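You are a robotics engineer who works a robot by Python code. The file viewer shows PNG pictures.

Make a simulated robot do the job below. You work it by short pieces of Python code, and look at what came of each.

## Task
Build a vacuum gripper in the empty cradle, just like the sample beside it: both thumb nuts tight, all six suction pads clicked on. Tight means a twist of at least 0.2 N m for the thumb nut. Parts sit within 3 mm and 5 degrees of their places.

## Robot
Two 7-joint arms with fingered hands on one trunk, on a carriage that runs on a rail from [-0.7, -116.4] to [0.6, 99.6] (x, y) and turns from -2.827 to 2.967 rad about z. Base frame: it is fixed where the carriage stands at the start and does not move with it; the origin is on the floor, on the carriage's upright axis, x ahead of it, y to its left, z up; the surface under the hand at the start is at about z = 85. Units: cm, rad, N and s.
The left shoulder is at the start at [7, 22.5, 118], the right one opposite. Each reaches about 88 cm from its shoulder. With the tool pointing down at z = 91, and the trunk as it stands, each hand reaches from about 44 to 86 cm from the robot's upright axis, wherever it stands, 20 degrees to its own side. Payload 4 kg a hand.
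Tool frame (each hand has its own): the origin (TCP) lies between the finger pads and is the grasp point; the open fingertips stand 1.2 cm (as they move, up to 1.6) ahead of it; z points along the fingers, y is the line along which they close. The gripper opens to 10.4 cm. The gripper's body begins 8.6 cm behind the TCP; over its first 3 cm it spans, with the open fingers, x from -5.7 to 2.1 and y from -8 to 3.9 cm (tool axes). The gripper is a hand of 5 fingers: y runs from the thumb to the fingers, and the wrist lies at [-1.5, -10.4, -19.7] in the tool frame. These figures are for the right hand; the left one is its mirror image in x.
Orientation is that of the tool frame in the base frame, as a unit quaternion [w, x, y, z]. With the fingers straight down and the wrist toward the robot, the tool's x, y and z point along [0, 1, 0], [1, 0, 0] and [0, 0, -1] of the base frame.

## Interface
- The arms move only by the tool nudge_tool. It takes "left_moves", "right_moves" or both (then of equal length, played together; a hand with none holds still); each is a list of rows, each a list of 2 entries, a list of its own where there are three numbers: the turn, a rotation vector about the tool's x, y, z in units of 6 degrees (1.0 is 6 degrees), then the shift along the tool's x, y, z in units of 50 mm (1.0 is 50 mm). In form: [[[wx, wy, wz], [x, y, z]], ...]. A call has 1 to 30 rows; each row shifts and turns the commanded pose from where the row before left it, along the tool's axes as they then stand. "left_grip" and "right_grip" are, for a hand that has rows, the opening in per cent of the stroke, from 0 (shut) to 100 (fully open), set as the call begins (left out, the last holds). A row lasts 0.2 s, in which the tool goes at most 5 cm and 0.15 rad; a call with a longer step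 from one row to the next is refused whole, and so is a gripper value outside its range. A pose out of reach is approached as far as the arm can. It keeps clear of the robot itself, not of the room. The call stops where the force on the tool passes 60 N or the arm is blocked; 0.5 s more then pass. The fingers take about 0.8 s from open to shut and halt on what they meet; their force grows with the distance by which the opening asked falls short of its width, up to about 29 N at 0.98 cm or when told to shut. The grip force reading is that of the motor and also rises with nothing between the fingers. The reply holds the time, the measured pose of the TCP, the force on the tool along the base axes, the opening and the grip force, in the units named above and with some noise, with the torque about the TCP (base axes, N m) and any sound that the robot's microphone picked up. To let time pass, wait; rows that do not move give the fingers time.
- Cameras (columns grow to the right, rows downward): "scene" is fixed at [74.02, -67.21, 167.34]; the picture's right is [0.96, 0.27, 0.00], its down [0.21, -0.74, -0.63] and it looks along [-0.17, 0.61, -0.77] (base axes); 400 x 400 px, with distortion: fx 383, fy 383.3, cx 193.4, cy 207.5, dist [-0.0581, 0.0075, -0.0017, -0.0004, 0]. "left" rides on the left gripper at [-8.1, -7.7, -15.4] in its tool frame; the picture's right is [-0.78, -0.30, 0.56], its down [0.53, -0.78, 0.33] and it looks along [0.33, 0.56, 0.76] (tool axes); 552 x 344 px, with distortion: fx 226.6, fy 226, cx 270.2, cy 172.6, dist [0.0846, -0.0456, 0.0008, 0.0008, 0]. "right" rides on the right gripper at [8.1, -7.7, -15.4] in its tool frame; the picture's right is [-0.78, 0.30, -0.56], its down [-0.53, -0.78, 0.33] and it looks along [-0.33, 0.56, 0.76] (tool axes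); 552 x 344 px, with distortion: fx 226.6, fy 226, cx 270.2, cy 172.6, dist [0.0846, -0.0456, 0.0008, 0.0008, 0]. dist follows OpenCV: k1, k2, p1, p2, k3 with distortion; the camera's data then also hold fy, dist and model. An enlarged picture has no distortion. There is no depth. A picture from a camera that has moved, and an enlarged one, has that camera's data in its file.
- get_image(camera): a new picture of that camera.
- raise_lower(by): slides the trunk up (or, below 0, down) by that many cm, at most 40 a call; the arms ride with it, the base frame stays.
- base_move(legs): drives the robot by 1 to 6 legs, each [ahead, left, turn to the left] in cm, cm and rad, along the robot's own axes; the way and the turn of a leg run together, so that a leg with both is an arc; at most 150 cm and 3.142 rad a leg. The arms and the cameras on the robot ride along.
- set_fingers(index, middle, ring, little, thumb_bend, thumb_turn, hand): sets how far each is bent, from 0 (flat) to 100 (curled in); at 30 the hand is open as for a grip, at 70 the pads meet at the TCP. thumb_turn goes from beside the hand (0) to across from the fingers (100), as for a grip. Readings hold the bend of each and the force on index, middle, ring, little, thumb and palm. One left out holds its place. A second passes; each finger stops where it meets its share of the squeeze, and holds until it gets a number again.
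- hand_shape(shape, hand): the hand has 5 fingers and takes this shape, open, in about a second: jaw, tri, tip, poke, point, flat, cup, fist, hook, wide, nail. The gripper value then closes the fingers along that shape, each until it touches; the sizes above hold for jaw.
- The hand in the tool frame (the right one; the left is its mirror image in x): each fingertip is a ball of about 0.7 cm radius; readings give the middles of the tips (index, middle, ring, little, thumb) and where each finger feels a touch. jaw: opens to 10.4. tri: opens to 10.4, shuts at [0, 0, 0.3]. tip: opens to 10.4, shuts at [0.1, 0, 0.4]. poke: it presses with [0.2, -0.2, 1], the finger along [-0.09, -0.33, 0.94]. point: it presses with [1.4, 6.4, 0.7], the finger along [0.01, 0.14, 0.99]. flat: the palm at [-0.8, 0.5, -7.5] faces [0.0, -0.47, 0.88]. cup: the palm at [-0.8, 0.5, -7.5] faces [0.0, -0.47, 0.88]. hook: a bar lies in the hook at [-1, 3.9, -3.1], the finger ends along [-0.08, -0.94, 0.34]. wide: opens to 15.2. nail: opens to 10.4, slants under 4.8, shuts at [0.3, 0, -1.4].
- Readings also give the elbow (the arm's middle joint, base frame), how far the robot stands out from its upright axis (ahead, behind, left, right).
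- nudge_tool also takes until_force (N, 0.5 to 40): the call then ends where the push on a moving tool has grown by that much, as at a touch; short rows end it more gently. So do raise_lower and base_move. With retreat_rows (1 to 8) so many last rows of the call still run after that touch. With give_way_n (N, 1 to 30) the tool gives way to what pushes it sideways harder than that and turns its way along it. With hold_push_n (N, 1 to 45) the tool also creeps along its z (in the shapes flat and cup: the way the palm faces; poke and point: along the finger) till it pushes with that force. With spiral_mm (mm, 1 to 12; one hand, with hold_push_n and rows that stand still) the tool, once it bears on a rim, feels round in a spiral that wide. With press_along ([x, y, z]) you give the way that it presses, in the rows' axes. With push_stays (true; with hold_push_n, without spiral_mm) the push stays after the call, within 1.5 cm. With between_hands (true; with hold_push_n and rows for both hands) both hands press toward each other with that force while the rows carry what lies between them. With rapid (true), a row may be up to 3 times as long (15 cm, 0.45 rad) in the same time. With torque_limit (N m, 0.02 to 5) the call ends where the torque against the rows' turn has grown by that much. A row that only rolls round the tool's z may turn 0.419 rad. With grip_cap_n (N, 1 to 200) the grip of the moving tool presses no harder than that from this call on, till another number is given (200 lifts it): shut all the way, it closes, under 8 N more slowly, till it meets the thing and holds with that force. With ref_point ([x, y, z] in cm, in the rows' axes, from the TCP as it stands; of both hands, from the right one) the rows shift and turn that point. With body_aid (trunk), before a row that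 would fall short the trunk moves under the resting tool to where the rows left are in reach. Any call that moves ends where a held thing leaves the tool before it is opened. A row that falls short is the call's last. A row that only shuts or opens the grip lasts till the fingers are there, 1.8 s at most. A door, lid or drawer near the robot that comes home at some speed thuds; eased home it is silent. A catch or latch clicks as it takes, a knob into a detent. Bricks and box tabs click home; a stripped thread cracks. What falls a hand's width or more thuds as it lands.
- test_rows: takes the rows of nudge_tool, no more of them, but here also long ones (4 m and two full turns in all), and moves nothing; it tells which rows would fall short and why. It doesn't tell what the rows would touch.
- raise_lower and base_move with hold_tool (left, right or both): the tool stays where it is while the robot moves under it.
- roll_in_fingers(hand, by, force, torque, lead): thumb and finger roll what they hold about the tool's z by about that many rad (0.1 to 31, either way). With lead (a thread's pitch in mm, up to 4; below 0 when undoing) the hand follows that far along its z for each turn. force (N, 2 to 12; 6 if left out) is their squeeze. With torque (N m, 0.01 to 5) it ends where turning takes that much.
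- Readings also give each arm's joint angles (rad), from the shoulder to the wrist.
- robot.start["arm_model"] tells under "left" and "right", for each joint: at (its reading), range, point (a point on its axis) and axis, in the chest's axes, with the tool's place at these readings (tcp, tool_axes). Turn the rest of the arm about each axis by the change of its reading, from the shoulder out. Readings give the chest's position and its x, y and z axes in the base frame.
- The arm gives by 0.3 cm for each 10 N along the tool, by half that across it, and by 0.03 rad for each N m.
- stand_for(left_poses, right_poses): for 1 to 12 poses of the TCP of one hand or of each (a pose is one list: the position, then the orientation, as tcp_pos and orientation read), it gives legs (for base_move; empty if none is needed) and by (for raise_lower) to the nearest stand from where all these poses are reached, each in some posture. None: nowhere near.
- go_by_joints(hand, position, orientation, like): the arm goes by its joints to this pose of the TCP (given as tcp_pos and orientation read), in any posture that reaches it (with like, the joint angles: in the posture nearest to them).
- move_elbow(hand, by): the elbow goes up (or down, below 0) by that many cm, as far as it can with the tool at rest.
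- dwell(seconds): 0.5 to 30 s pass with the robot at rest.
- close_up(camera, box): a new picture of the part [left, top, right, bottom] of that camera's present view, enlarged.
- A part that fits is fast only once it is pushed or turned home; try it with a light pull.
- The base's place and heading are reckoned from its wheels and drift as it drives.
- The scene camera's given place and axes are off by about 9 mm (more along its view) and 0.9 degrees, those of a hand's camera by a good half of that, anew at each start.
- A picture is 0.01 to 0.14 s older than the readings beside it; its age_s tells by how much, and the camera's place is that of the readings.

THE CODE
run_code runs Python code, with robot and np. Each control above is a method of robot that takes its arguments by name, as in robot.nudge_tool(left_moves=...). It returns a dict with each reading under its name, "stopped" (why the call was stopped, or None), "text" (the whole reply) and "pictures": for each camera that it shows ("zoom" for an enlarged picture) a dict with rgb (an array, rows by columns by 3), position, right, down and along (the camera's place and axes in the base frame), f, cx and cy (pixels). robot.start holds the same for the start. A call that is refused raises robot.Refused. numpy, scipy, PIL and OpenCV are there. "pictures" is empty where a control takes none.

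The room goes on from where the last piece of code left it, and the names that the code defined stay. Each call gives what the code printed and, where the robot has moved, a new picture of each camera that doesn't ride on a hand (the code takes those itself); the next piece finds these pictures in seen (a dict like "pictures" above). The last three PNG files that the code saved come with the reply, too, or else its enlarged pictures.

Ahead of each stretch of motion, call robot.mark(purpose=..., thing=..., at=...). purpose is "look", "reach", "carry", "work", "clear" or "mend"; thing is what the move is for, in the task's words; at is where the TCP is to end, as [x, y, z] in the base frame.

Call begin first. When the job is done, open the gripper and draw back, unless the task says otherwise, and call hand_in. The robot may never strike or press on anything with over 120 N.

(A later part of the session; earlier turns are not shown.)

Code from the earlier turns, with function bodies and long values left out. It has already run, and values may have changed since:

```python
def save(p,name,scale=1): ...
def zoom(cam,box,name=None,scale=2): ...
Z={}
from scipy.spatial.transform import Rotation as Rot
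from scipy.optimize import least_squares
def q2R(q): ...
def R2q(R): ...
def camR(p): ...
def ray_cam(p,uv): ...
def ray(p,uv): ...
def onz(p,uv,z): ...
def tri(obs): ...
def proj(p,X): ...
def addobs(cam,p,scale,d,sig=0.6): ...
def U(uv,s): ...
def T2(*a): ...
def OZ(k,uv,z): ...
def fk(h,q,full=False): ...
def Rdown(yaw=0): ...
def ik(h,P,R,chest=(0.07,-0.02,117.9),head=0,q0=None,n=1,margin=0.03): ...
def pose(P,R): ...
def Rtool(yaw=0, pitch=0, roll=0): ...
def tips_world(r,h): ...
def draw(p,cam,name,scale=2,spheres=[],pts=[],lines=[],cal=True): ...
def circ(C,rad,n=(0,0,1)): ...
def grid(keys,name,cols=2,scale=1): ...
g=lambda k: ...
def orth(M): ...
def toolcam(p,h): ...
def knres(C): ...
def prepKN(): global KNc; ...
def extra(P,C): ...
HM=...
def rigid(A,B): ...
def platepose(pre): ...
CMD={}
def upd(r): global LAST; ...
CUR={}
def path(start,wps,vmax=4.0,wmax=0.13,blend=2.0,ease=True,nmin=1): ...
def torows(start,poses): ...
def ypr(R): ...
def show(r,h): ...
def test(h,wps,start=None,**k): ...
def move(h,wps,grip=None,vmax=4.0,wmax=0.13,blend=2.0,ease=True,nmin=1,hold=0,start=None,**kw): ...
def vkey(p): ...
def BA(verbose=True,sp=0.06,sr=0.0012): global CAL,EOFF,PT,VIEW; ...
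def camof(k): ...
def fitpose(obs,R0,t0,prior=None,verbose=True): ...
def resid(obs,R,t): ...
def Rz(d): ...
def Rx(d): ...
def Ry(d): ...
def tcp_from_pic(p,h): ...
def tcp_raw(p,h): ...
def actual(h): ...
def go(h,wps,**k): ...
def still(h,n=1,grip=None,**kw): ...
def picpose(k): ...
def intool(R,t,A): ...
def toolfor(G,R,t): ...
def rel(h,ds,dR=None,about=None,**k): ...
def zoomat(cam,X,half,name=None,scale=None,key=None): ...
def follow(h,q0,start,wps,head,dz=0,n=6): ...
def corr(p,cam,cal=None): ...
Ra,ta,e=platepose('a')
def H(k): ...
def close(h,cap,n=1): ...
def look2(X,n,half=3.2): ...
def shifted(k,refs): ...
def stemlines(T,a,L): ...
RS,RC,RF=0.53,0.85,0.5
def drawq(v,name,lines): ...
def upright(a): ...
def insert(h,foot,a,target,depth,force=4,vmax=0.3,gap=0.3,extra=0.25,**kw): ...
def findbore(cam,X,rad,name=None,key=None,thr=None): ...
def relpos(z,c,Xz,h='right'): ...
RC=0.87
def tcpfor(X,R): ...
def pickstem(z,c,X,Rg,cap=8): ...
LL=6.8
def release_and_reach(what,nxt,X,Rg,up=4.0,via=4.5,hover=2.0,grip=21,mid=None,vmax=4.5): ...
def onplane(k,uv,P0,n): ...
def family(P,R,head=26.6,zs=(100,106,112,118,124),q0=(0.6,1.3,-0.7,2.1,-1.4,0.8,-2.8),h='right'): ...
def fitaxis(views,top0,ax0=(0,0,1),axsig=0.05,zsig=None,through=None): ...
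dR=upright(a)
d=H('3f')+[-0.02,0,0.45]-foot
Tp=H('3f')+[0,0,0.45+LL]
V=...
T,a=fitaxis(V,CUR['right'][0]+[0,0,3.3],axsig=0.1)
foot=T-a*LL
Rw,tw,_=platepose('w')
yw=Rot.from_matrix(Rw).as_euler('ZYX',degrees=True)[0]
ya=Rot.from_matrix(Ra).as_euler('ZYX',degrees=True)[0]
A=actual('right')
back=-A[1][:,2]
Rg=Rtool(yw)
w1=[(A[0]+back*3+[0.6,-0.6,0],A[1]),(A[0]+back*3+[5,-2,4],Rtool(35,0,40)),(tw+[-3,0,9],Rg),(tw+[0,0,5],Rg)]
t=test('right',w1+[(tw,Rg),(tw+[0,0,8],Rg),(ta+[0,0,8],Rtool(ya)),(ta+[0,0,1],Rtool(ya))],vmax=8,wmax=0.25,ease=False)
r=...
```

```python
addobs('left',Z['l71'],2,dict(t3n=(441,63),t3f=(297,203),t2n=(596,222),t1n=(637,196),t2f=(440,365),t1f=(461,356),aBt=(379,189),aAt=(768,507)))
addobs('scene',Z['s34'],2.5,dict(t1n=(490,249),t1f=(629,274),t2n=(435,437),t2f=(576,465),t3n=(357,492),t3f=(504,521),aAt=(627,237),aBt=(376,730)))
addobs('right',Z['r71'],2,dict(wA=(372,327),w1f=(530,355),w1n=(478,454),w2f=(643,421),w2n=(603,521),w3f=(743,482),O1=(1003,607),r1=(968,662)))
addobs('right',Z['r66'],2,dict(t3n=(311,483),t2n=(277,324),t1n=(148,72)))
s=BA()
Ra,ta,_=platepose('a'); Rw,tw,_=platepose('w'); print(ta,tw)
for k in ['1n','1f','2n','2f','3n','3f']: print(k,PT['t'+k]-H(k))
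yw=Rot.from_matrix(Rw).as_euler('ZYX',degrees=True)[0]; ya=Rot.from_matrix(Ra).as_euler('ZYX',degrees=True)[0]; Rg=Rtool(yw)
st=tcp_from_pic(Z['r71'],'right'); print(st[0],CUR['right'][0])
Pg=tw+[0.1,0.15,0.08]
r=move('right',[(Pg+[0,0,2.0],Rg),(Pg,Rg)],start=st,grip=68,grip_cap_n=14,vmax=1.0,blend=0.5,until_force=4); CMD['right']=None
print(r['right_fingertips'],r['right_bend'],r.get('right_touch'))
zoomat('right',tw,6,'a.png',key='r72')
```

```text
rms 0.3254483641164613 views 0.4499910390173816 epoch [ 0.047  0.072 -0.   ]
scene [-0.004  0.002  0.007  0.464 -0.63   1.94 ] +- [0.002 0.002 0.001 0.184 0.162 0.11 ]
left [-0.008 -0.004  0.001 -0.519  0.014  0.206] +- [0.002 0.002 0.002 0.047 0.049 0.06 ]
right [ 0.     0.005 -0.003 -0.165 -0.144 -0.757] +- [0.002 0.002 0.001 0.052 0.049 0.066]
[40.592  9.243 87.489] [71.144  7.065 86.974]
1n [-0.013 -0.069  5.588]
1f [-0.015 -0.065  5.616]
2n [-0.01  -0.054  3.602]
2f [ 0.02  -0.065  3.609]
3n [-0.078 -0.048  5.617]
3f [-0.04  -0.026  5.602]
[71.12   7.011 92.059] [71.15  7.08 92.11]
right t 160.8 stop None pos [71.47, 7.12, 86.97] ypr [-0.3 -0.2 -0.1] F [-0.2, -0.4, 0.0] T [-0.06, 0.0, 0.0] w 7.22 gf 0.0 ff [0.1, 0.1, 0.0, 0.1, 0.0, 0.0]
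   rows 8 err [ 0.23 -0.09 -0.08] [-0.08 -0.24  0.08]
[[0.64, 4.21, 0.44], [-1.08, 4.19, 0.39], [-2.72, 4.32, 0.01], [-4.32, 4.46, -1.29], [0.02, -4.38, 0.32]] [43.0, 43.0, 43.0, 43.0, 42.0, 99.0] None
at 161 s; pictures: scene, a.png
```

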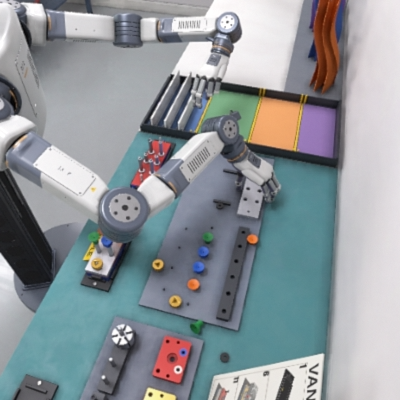

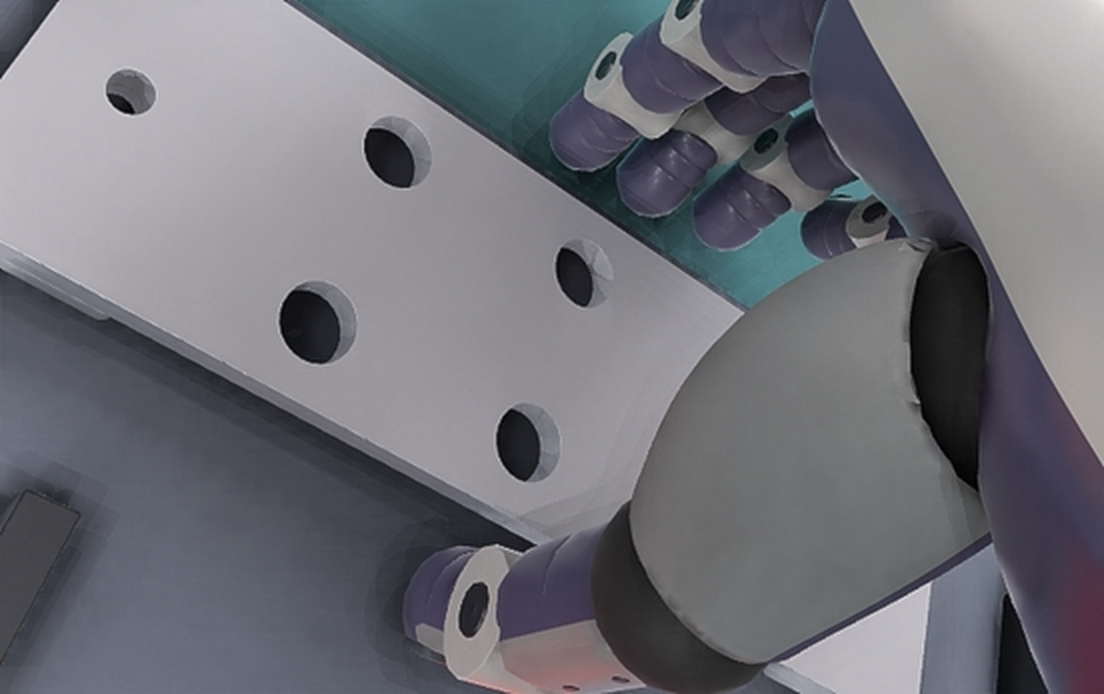

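```python
obs=[('r72',(130,91),HM['A']),('r72',(398,152),HM['1f']),('r72',(318,322),HM['1n']),('r72',(585,273),HM['2f']),('r72',(528,442),HM['2n'])]
R1,t1=fitpose(obs,Rw,tw,prior=[.004,.004,1,1,1,1]); G=intool(R1,t1,picpose('r72')); print(G)
dz=G[1][2]-0.1; dy=G[1][1]+0.1
print('move',dy,dz)
if abs(dz)>0.12 or abs(dy)>0.2:
    r=rel('right',[(dy,0,-dz)],vmax=0.3)
r=robot.set_fingers(index=70,middle=70,thumb_bend=70,hand='right'); upd(r); show(r,'right'); print(r['right_fingertips'],r['right_bend'],r.get('right_touch'))
zoomat('right',tw,6,'a.png',key='r73')
```

```text
t [71.121  7.068 87.016] ypr [-0.468 -0.007 -0.003] res px 0.25 sd [0.21 0.22 0.18] [0.023 0.016 0.042]
(array([[-0.001,  1.   , -0.003],
       [ 1.   ,  0.001,  0.003],
       [ 0.003, -0.003, -1.   ]]), array([-0.07 , -0.171, -0.02 ]))
move -0.07135852997883646 -0.12017928217727082
right t 161.3 stop None pos [71.38, 7.24, 87.12] ypr [-0.5 -0.2 -0.1] F [0.0, -0.6, 0.1] T [0.02, 0.0, 0.03] w 7.22 gf 0.0 ff [0.0, 0.1, 0.0, 0.0, 0.0, 0.0]
   rows 1 err [0.11 0.11 0.01] [ 0.06 -0.06 -0.11]
right t 162.5 stop None pos [71.21, 7.31, 87.33] ypr [-0.5 -0.3 -0.2] F [-0.9, 1.0, 2.7] T [0.0, -0.09, -0.01] w 5.21 gf 8.4 ff [3.1, 3.9, 0.4, 0.0, 8.7, 0.0]
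[[0.87, 4.11, 0.59], [-1.4, 4.1, 0.91], [-2.72, 4.32, 0.01], [-4.32, 4.46, -1.29], [-0.15, -2.65, 0.46]] [42.0, 42.0, 43.0, 43.0, 64.0, 100.0] [[1.0, 3.48, 0.59], [-1.42, 3.57, 0.85], [-2.56, 4.12, -0.1], None, [-0.07, -2.01, 0.5]]
at 162 s; pictures: scene, a.png
```

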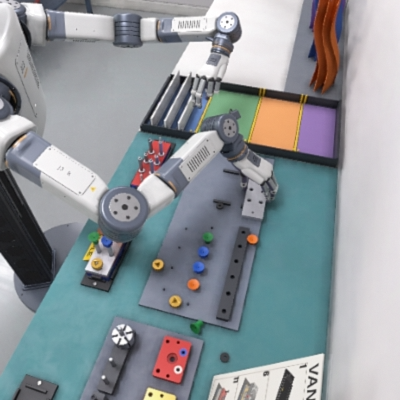

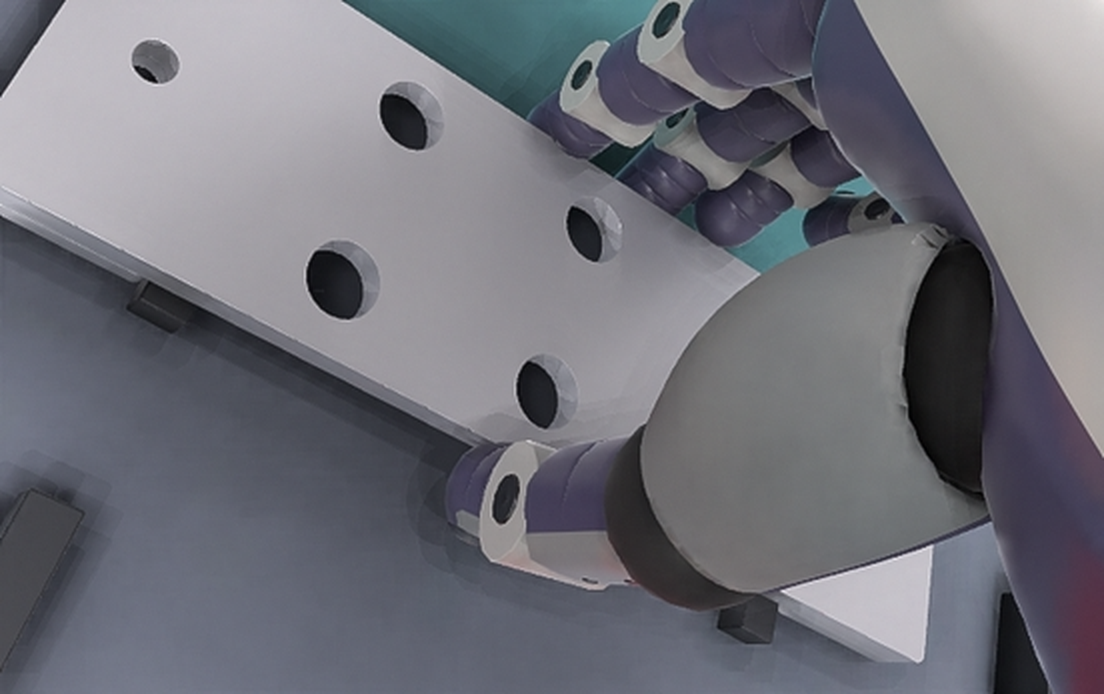

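```python
obs=[('r73',(155,61),HM['A']),('r73',(412,116),HM['1f']),('r73',(343,280),HM['1n']),('r73',(595,229),HM['2f']),('r73',(547,391),HM['2n']),('r73',(923,665),(-2.8,-9.5,0))]
R1,t1=fitpose(obs[:5],Rw,tw,prior=[.05,.05,1,1,1,1]); G=intool(R1,t1,picpose('r73')); print(G)
robot.mark(purpose="carry",thing="white cover over the stems and studs",at=[39.9,9.3,88.8])
r=rel('right',[(0,0,2.5)],vmax=0.7,hold=1); print(r['right_fingertips'],r.get('right_touch'),r.get('right_mean force'))
zoomat('right',CUR['right'][0]+[0.7,0,0],6.5,'a.png',key='r74'); zoomat('scene',CUR['right'][0]+[0,-1,0],11,'b.png',key='s35')
```

```text
t [72.071  7.008 86.969] ypr [1.407 0.126 0.052] res px 0.34 sd [0.59 0.65 0.3 ] [0.027 0.018 0.045]
(array([[ 0.033,  0.999, -0.003],
       [ 0.999, -0.033,  0.008],
       [ 0.008, -0.003, -1.   ]]), array([-0.222,  0.843,  0.275]))
right t 163.9 stop None pos [71.19, 7.38, 89.68] ypr [-0.5 -0.2 -0.1] F [0.0, 0.5, -0.9] T [0.0, 0.0, -0.01] w 5.19 gf 8.3 ff [3.5, 4.6, 0.4, 0.0, 8.2, 0.0]
   rows 6 err [-0.03  0.12 -0.09] [0.04 0.08 0.  ]
[[0.87, 4.11, 0.59], [-1.47, 4.17, 0.92], [-2.72, 4.32, 0.01], [-4.32, 4.46, -1.29], [-0.28, -2.56, 0.47]] [[0.89, 3.61, 0.44], [-1.42, 3.66, 0.89], [-2.45, 4.13, 0.01], None, [-0.24, -1.87, 0.53]] None
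at 164 s; pictures: scene, a.png, b.png
```

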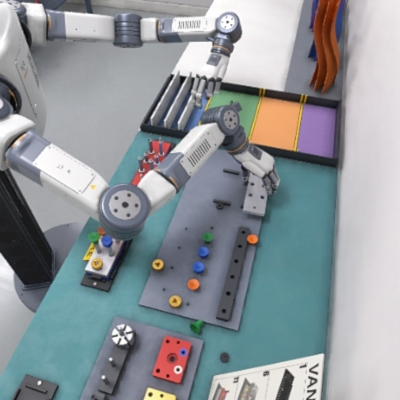

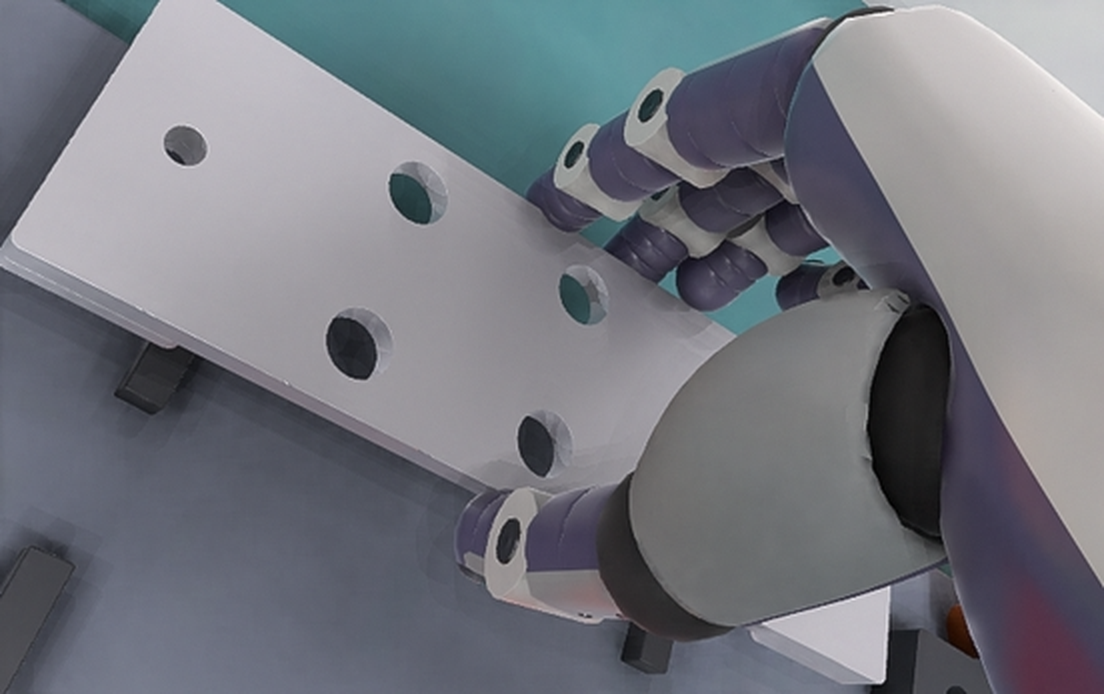

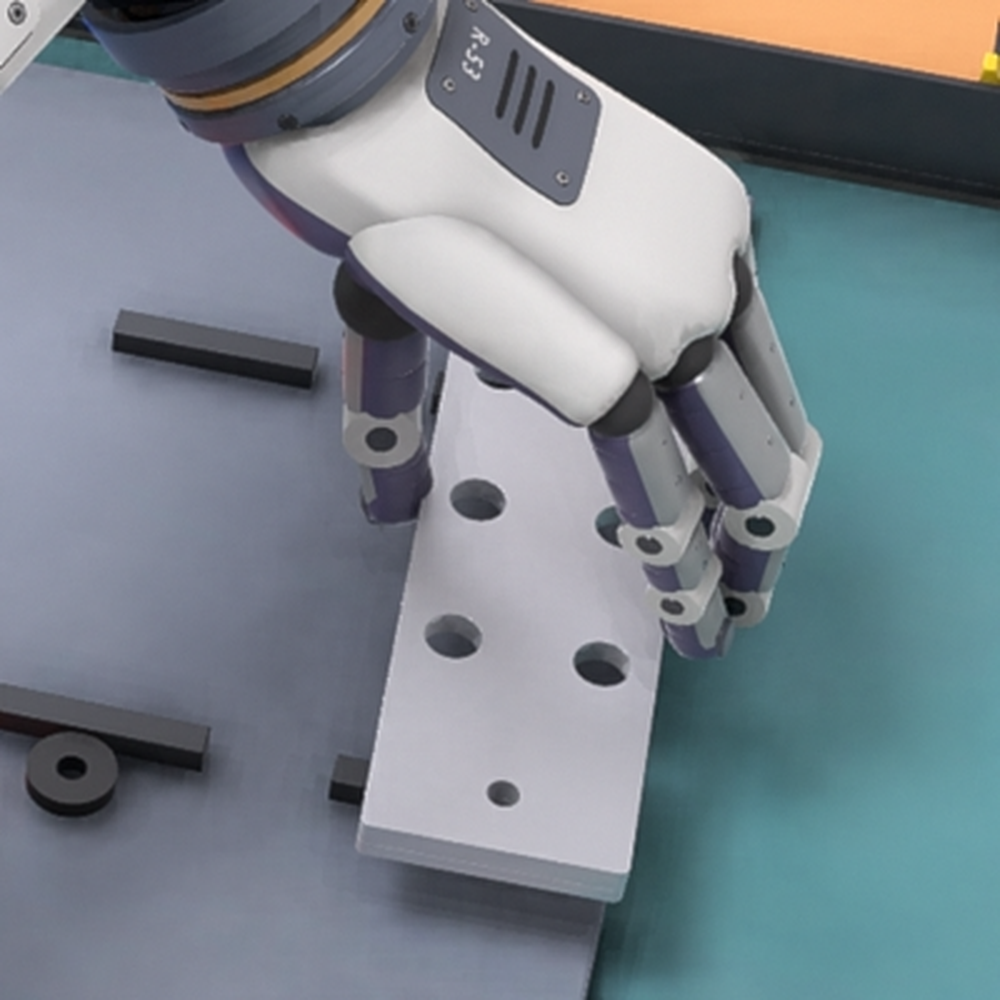

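```python
obs=[('r74',(185,145),HM['A']),('r74',(418,192),HM['1f']),('r74',(359,343),HM['1n']),('r74',(583,294),HM['2f']),('r74',(545,443),HM['2n']),('s35',(478,499),HM['2n']),('s35',(453,636),HM['3n']),('s35',(601,663),HM['3f']),('s35',(503,793),HM['B'])]
R1,t1=fitpose(obs,Rw,tw+[1,0,2.5],prior=[.05,.05,1,1,1,1]); resid(obs,R1,t1)
A=picpose('r74'); G=intool(R1,t1,A); print(G)
for nm,uv,xs in [('little PIP',(650,545),-5.1),('little DIP',(672,605),-5.0),('little MCP',(622,405),-4.8),('ring PIP',(759,523),-3.8),('ring MCP',(683,362),-3.2)]:
    print(nm,A[1].T@(onplane('s35',uv,A[0]+A[1]@[xs,0,0],A[1][:,0])-A[0]))
print('stem 3f top in tool',G[0]@[1.6,-4,4.6]+G[1])
Pt,Rt=toolfor(G,Ra,ta+[0,0,6.9]); print(Pt,ypr(Rt))
A=actual('right')
wps=[(A[0]+[-1,0,6],A[1]),(Pt+[5,0,1.5],Rt),(Pt+[0,0,1.2],Rt),(Pt,Rt)]
print(test('right',wps+[(Pt-[0,0,6],Rt)]))
```

```text
t [72.058  6.891 89.276] ypr [2.682 1.853 0.606] res px 1.42 sd [0.36 0.54 0.17] [0.015 0.013 0.022]
r74 (185, 145) [-2.8  0.1]
r74 (418, 192) [-0.7 -1.1]
r74 (359, 343) [ 0.6 -0.6]
r74 (583, 294) [ 1.6 -1.8]
r74 (545, 443) [ 2.  -1.8]
s35 (478, 499) [-3.6  1.8]
s35 (453, 636) [-2.2  0.7]
s35 (601, 663) [-1.3  1.5]
s35 (503, 793) [-0.9  0.7]
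(array([[ 0.055,  0.998, -0.011],
       [ 0.998, -0.055,  0.035],
       [ 0.034, -0.013, -0.999]]), array([-0.272,  0.936,  0.291]))
little PIP [-5.1    3.269 -4.523]
little DIP [-5.     3.96  -2.779]
little MCP [-4.8    2.16  -8.016]
ring PIP [-3.8    5.322 -4.421]
ring MCP [-3.2    3.145 -7.93 ]
stem 3f top in tool [-4.227  2.914 -4.2  ]
[39.665  9.576 94.645] [-3.514 -1.961 -0.655]
every row is in reach
right fingertips at the last pose, as now bent (base frame): [[43.9, 10.1, 88.2], [43.9, 7.8, 88.1], [43.9, 6.5, 89.0], [44.0, 4.9, 90.3], [37.3, 9.3, 88.2]]
at 164 s; pictures: scene
```

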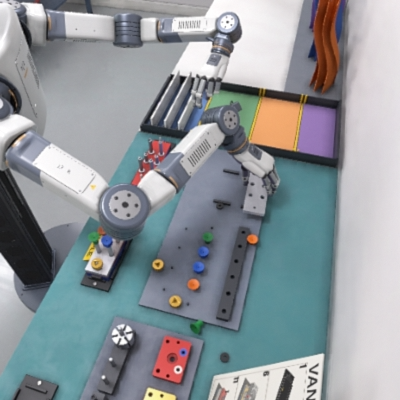

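```python
r=robot.set_fingers(ring=25,little=12,hand='right'); upd(r); show(r,'right'); print(r['right_fingertips'],r.get('right_touch'))
if r['right_finger forces'][4]>5:
    r=go('right',wps,vmax=3.2,blend=3,hold=1); print(r['right_elbow'],r['right_joint angles'],r.get('right_touch'))
    zoomat('right',ta+[0,1.5,6.9],6,'a.png',key='r75'); zoomat('left',ta+[0,0,6],6.5,'b.png',key='l75')
```

```text
right t 164.9 stop None pos [71.2, 7.39, 89.7] ypr [-0.3 -0.2 -0.2] F [0.0, -0.5, -1.4] T [0.0, 0.02, 0.02] w 5.19 gf 7.9 ff [3.4, 4.8, 0.0, 0.0, 8.0, 0.1]
[[0.87, 4.11, 0.59], [-1.47, 4.17, 0.92], [-2.75, 5.82, -0.15], [-4.51, 5.57, -1.94], [-0.28, -2.56, 0.47]] [[0.87, 3.62, 0.52], [-1.31, 3.76, 0.88], None, None, [-0.42, -1.86, 0.51]]
right t 168.3 stop None pos [39.84, 9.53, 94.81] ypr [-3.5 -2.  -0.5] F [0.0, -0.3, -1.6] T [0.03, 0.02, 0.01] w 5.19 gf 7.5 ff [3.5, 4.5, 0.1, 0.1, 8.0, 0.0]
   rows 15 err [ 0.17 -0.05  0.16] [ 0.14 -0.09  0.04]
[49.79, -13.63, 121.54] [1.716, 0.419, -1.833, 2.36, -2.046, 1.871, -0.707] [[0.95, 3.58, 0.49], [-1.42, 3.7, 0.9], None, None, [-0.3, -1.8, 0.5]]
at 168 s; pictures: scene, a.png, b.png
```

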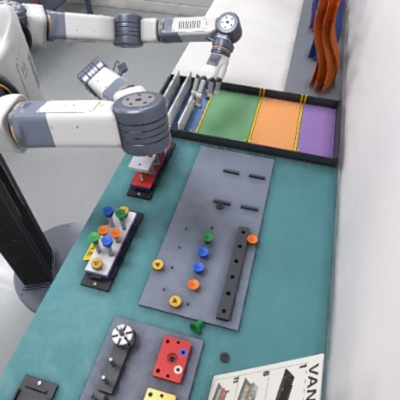

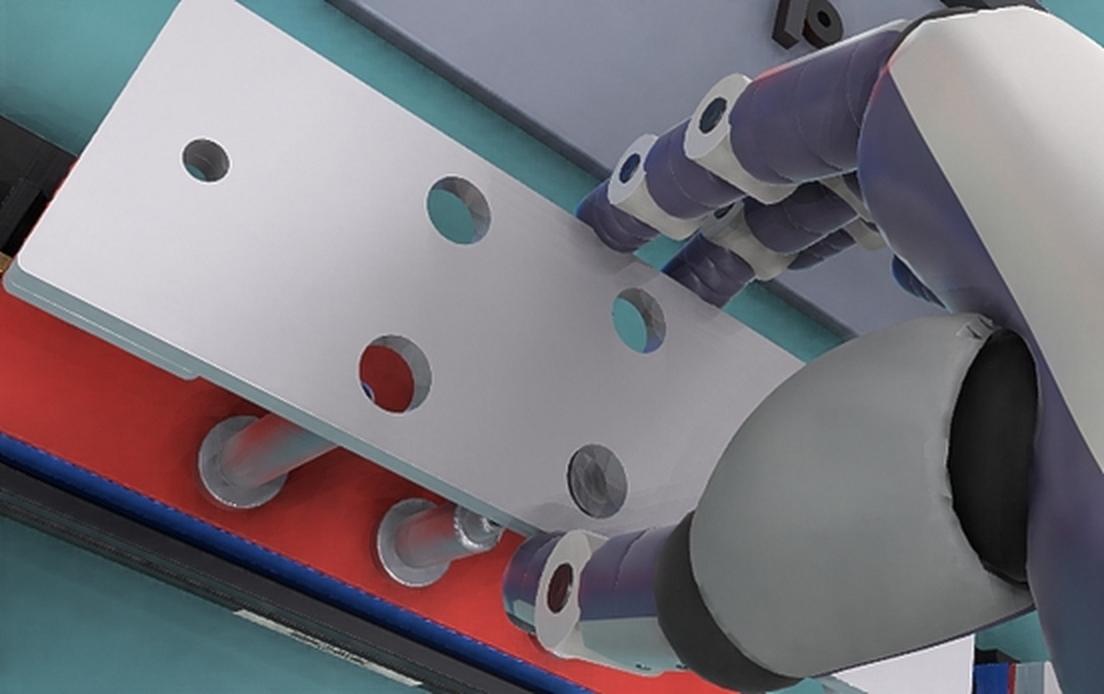

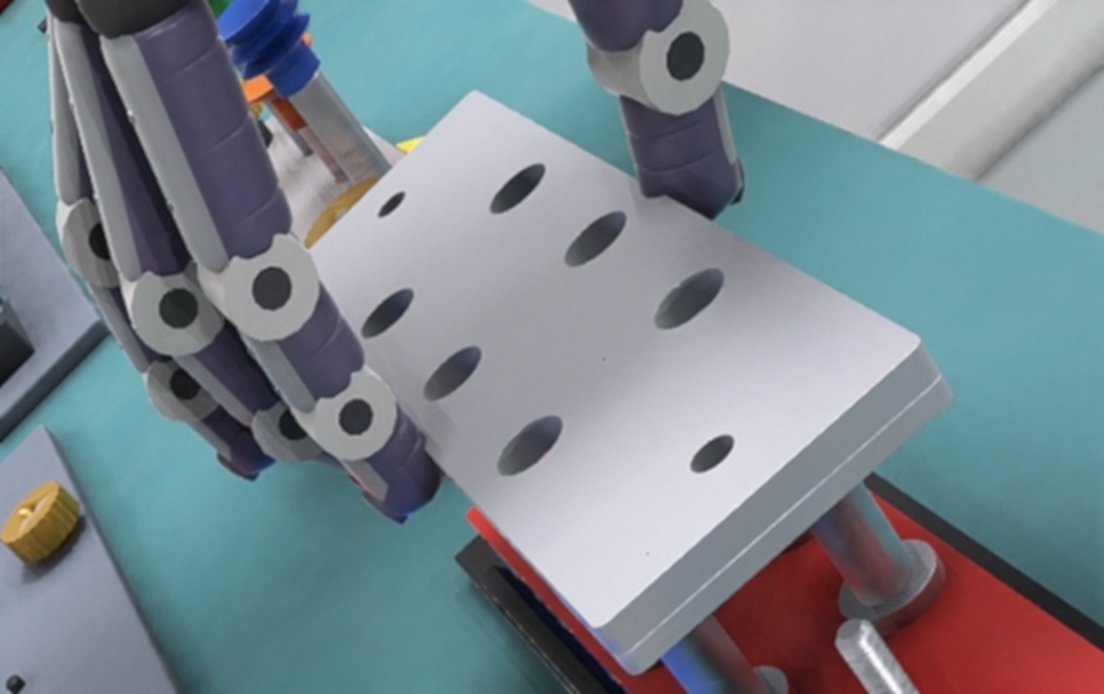

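```python
def fitpose2(views,R0,t0,prior=(.05,.05,1,1,1,1)):
    L=[]
    for k,refs,pts in views:
        q,sc=shifted(k,refs)
        for uv,X in pts: L.append((q,np.array(U(uv,sc)),np.array(X,float)))
    def f(x):
        R=Rot.from_rotvec(x[:3]).as_matrix()@R0; t=t0+x[3:]
        return np.r_[np.concatenate([(proj(q,R@X+t)[0]-uv)/0.6 for q,uv,X in L]),x/np.array(prior)]
    s=least_squares(f,np.zeros(6),x_scale=[.01]*3+[.1]*3); x=s.x; R=Rot.from_rotvec(x[:3]).as_matrix()@R0; t=t0+x[3:]
    print('t',t,'ypr',Rot.from_matrix(R).as_euler('ZYX',degrees=True),'res',(s.fun[:-6]*1.2).round(0)); return R,t
VW=[('r75',[(H('1n')+[0,0,0.4],(244,461)),(H('2n')+[0,0,0.4],(417,541))],[((206,160),HM['A']),((459,210),HM['1f']),((395,373),HM['1n']),((639,320),HM['2f']),((597,481),HM['2n'])]),
    ('l75',[(PT['aAt'],(851,632))],[((712,453),HM['A']),((530,445),HM['1f']),((689,298),HM['1n']),((453,373),HM['2f']),((596,238),HM['2n']),((387,313),HM['3f']),((517,188),HM['3n']),((391,204),HM['B'])])]
R1,t1=fitpose2(VW,Ra,ta+[0,0,7])
for k in ['1n','1f','3n','3f']: print(k,R1@HM[k]+t1-PT['t'+k])
print(ta,ya)
```

```text
r75 shift [0.156 0.022 0.029]
   l75 shift [-0.046  0.001  0.009]
t [40.643  9.237 94.411] ypr [-0.657 -0.105 -0.19 ] res [-2.  0. -0.  0. -0.  1.  1.  0.  1.  1. -0.  0. -1.  0. -1.  0. -1.  0. -1.  0.  1.  0.  0. -0.  1.  0.]
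1n [0.085 0.071 1.319]
1f [0.087 0.051 1.299]
3n [0.108 0.05  1.311]
3f [0.07  0.012 1.335]
[40.592  9.243 87.489] -0.35648563197630057
at 168 s; pictures: none, as the robot has not moved
```

```python
dR=Ra@R1.T; d=np.array([-0.08,-0.03,0])
st=actual('right'); P,R=st; P1=t1+dR@(P-t1)+d
ps=path(st,[(P1+[0,0,-0.3],dR@R)],vmax=0.3,ease=False)+path((P1+[0,0,-0.3],dR@R),[(P1+[0,0,-2.6],dR@R)],vmax=0.25,ease=False)
r=robot.nudge_tool(right_moves=torows(st,ps),until_force=4); upd(r); show(r,'right'); print(r.get('right_touch'),r['right_elbow'])
zoomat('left',ta+[0,0,4],6.5,'b.png',key='l76'); zoomat('right',ta+[0,1.5,4.4],6,'a.png',key='r76')
```

```text
right t 171.3 stop None pos [39.72, 9.5, 92.23] ypr [-2.9 -1.9 -0.4] F [0.1, 0.9, -2.6] T [0.03, 0.0, -0.01] w 5.19 gf 8.5 ff [3.5, 4.5, 0.0, 0.0, 8.0, 0.0]
[[0.89, 3.64, 0.51], [-1.46, 3.67, 0.93], None, None, [-0.28, -1.78, 0.49]] [49.68, -12.14, 123.73]
at 171 s; pictures: scene, b.png, a.png
```

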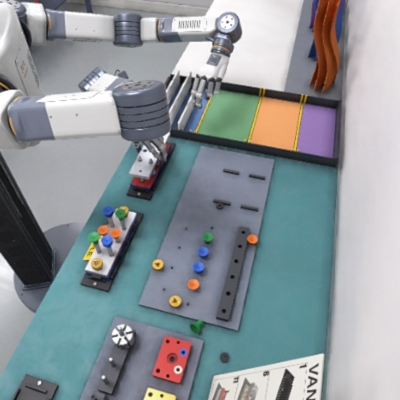

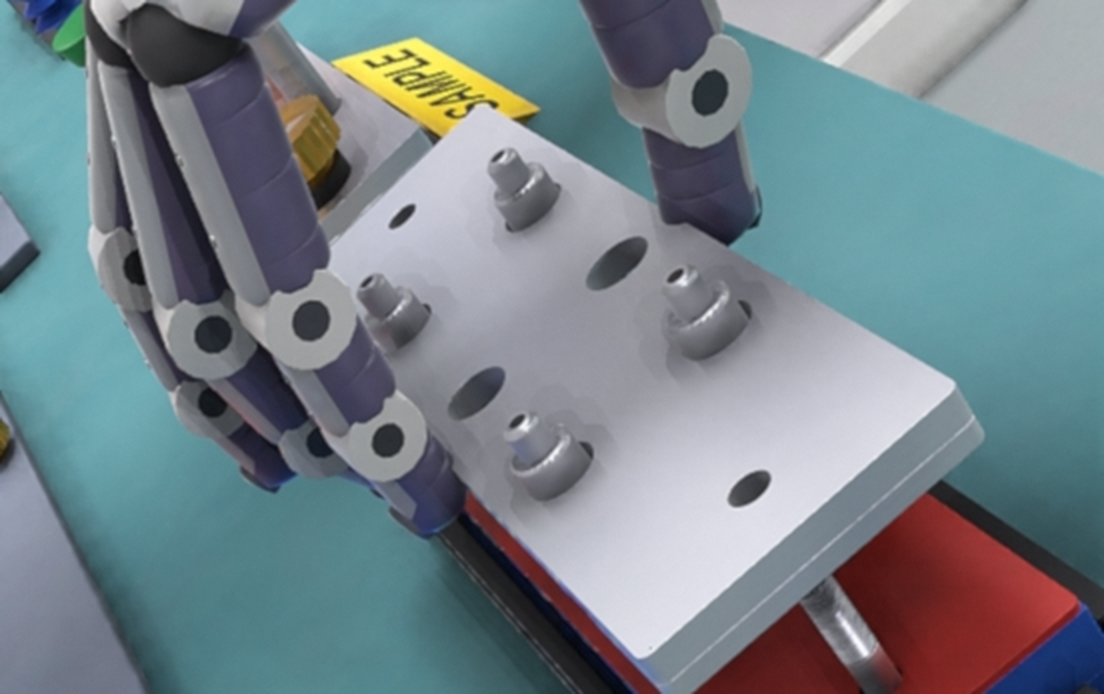

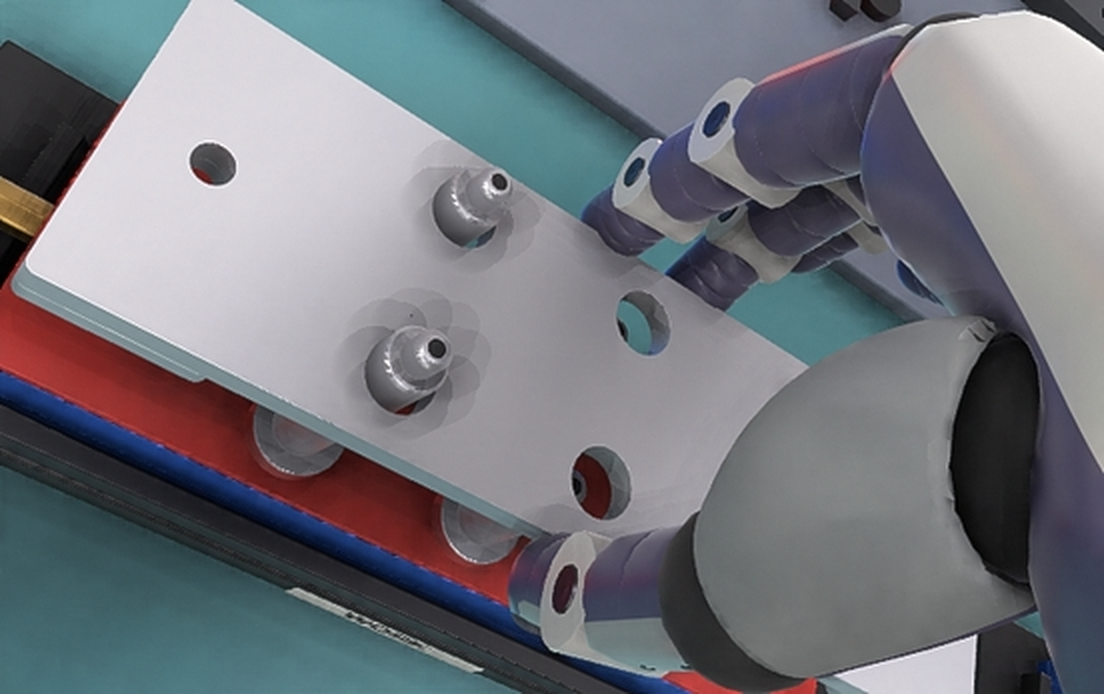

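```python
r=rel('right',[(0.04,0.03,-0.3),(0.04,0.03,-3.6)],vmax=0.3,ease=False,until_force=5); print(r.get('right_touch'),r['right_elbow'])
zoomat('left',ta+[0,0,2],6.5,'b.png',key='l77'); zoomat('right',ta+[0,1.5,1.5],6,'a.png',key='r77')
```

```text
right t 174.6 stop stopped in row 13 (right hand): the force on the tool changed by as much as was asked; the commanded pose now lies on the row's line, as far along as the tool got pos [39.65, 9.54, 89.01] ypr [-3.1 -2.  -0.4] F [-0.9, 1.9, -1.5] T [0.0, 0.0, -0.04] w 4.64 gf 7.9 ff [3.9, 3.7, 0.1, 0.1, 8.0, 0.1]
   rows 13 err [-0.01  0.02  0.43] [ 0.02  0.   -0.1 ]
[[0.8, 3.7, 0.68], [-1.39, 3.81, 0.91], None, None, [-0.38, -1.97, 0.48]] [49.71, -11.34, 121.29]
at 175 s; pictures: scene, b.png, a.png
```

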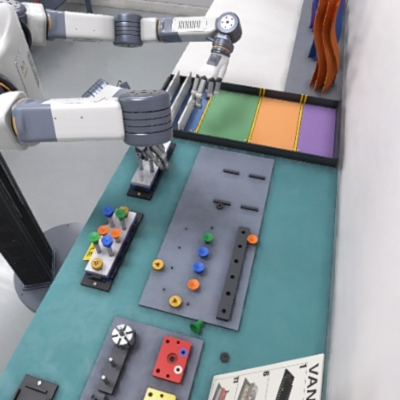

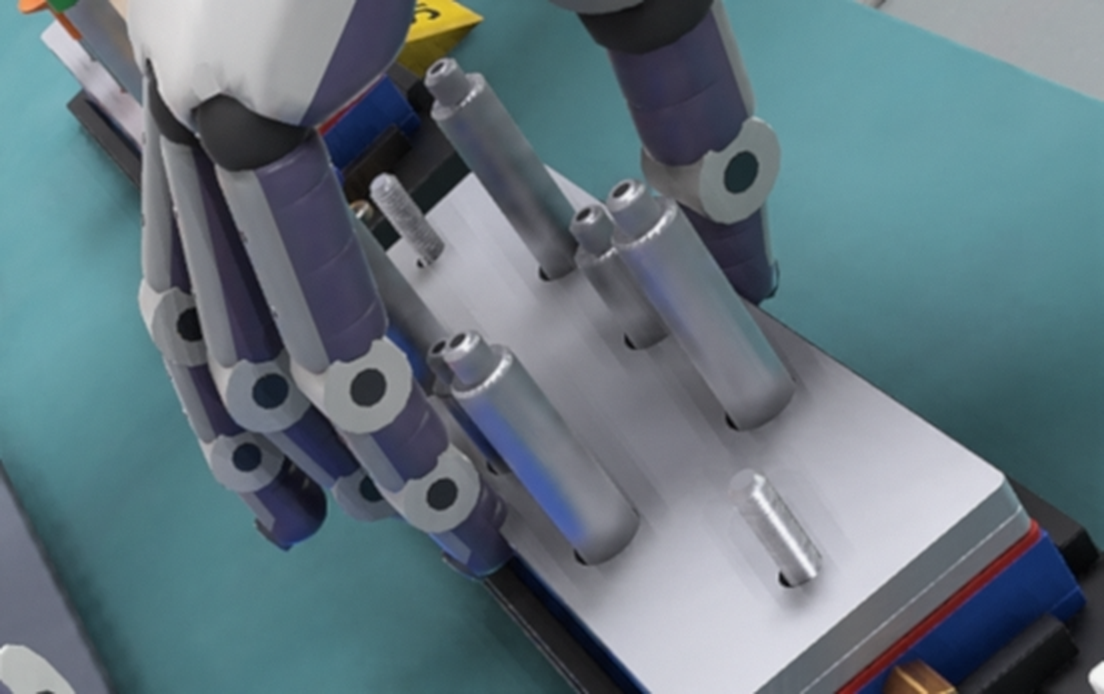

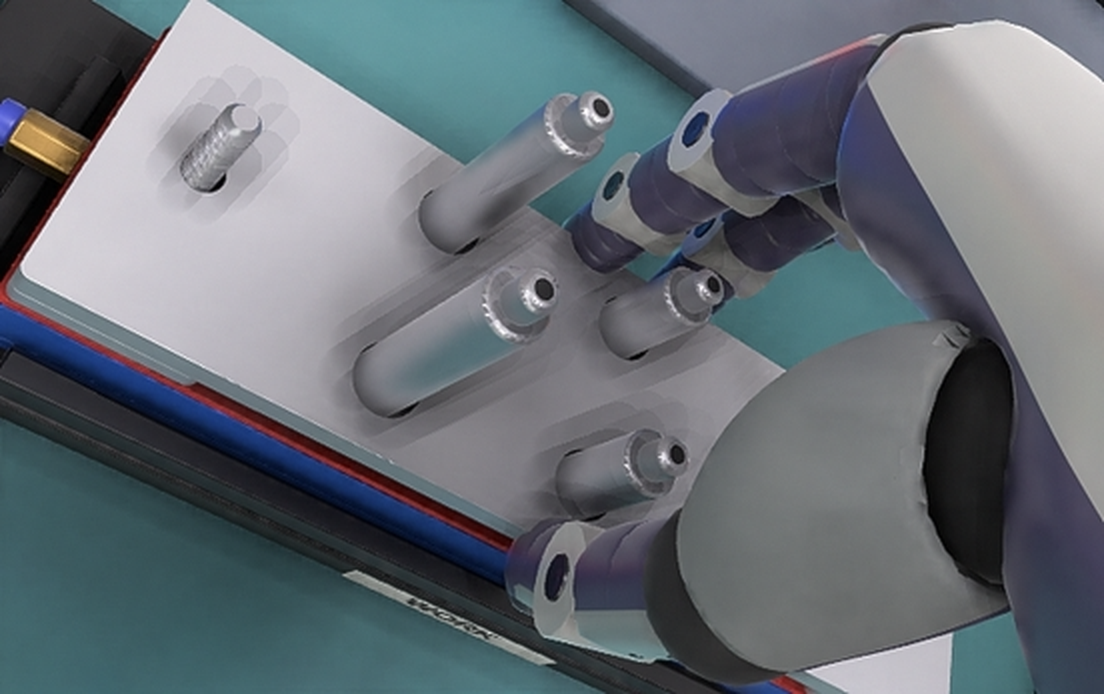

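```python
look2(np.array([40.6,9.2,89.0]),78,11)
p=robot.get_image(camera='scene')['pictures']['scene']; Z['s36']=p
from PIL import Image
Image.fromarray(p['rgb']).resize((1000,1000),Image.LANCZOS).save('c.png')
```

```text
at 175 s; pictures: a.png, b.png, c.png
```

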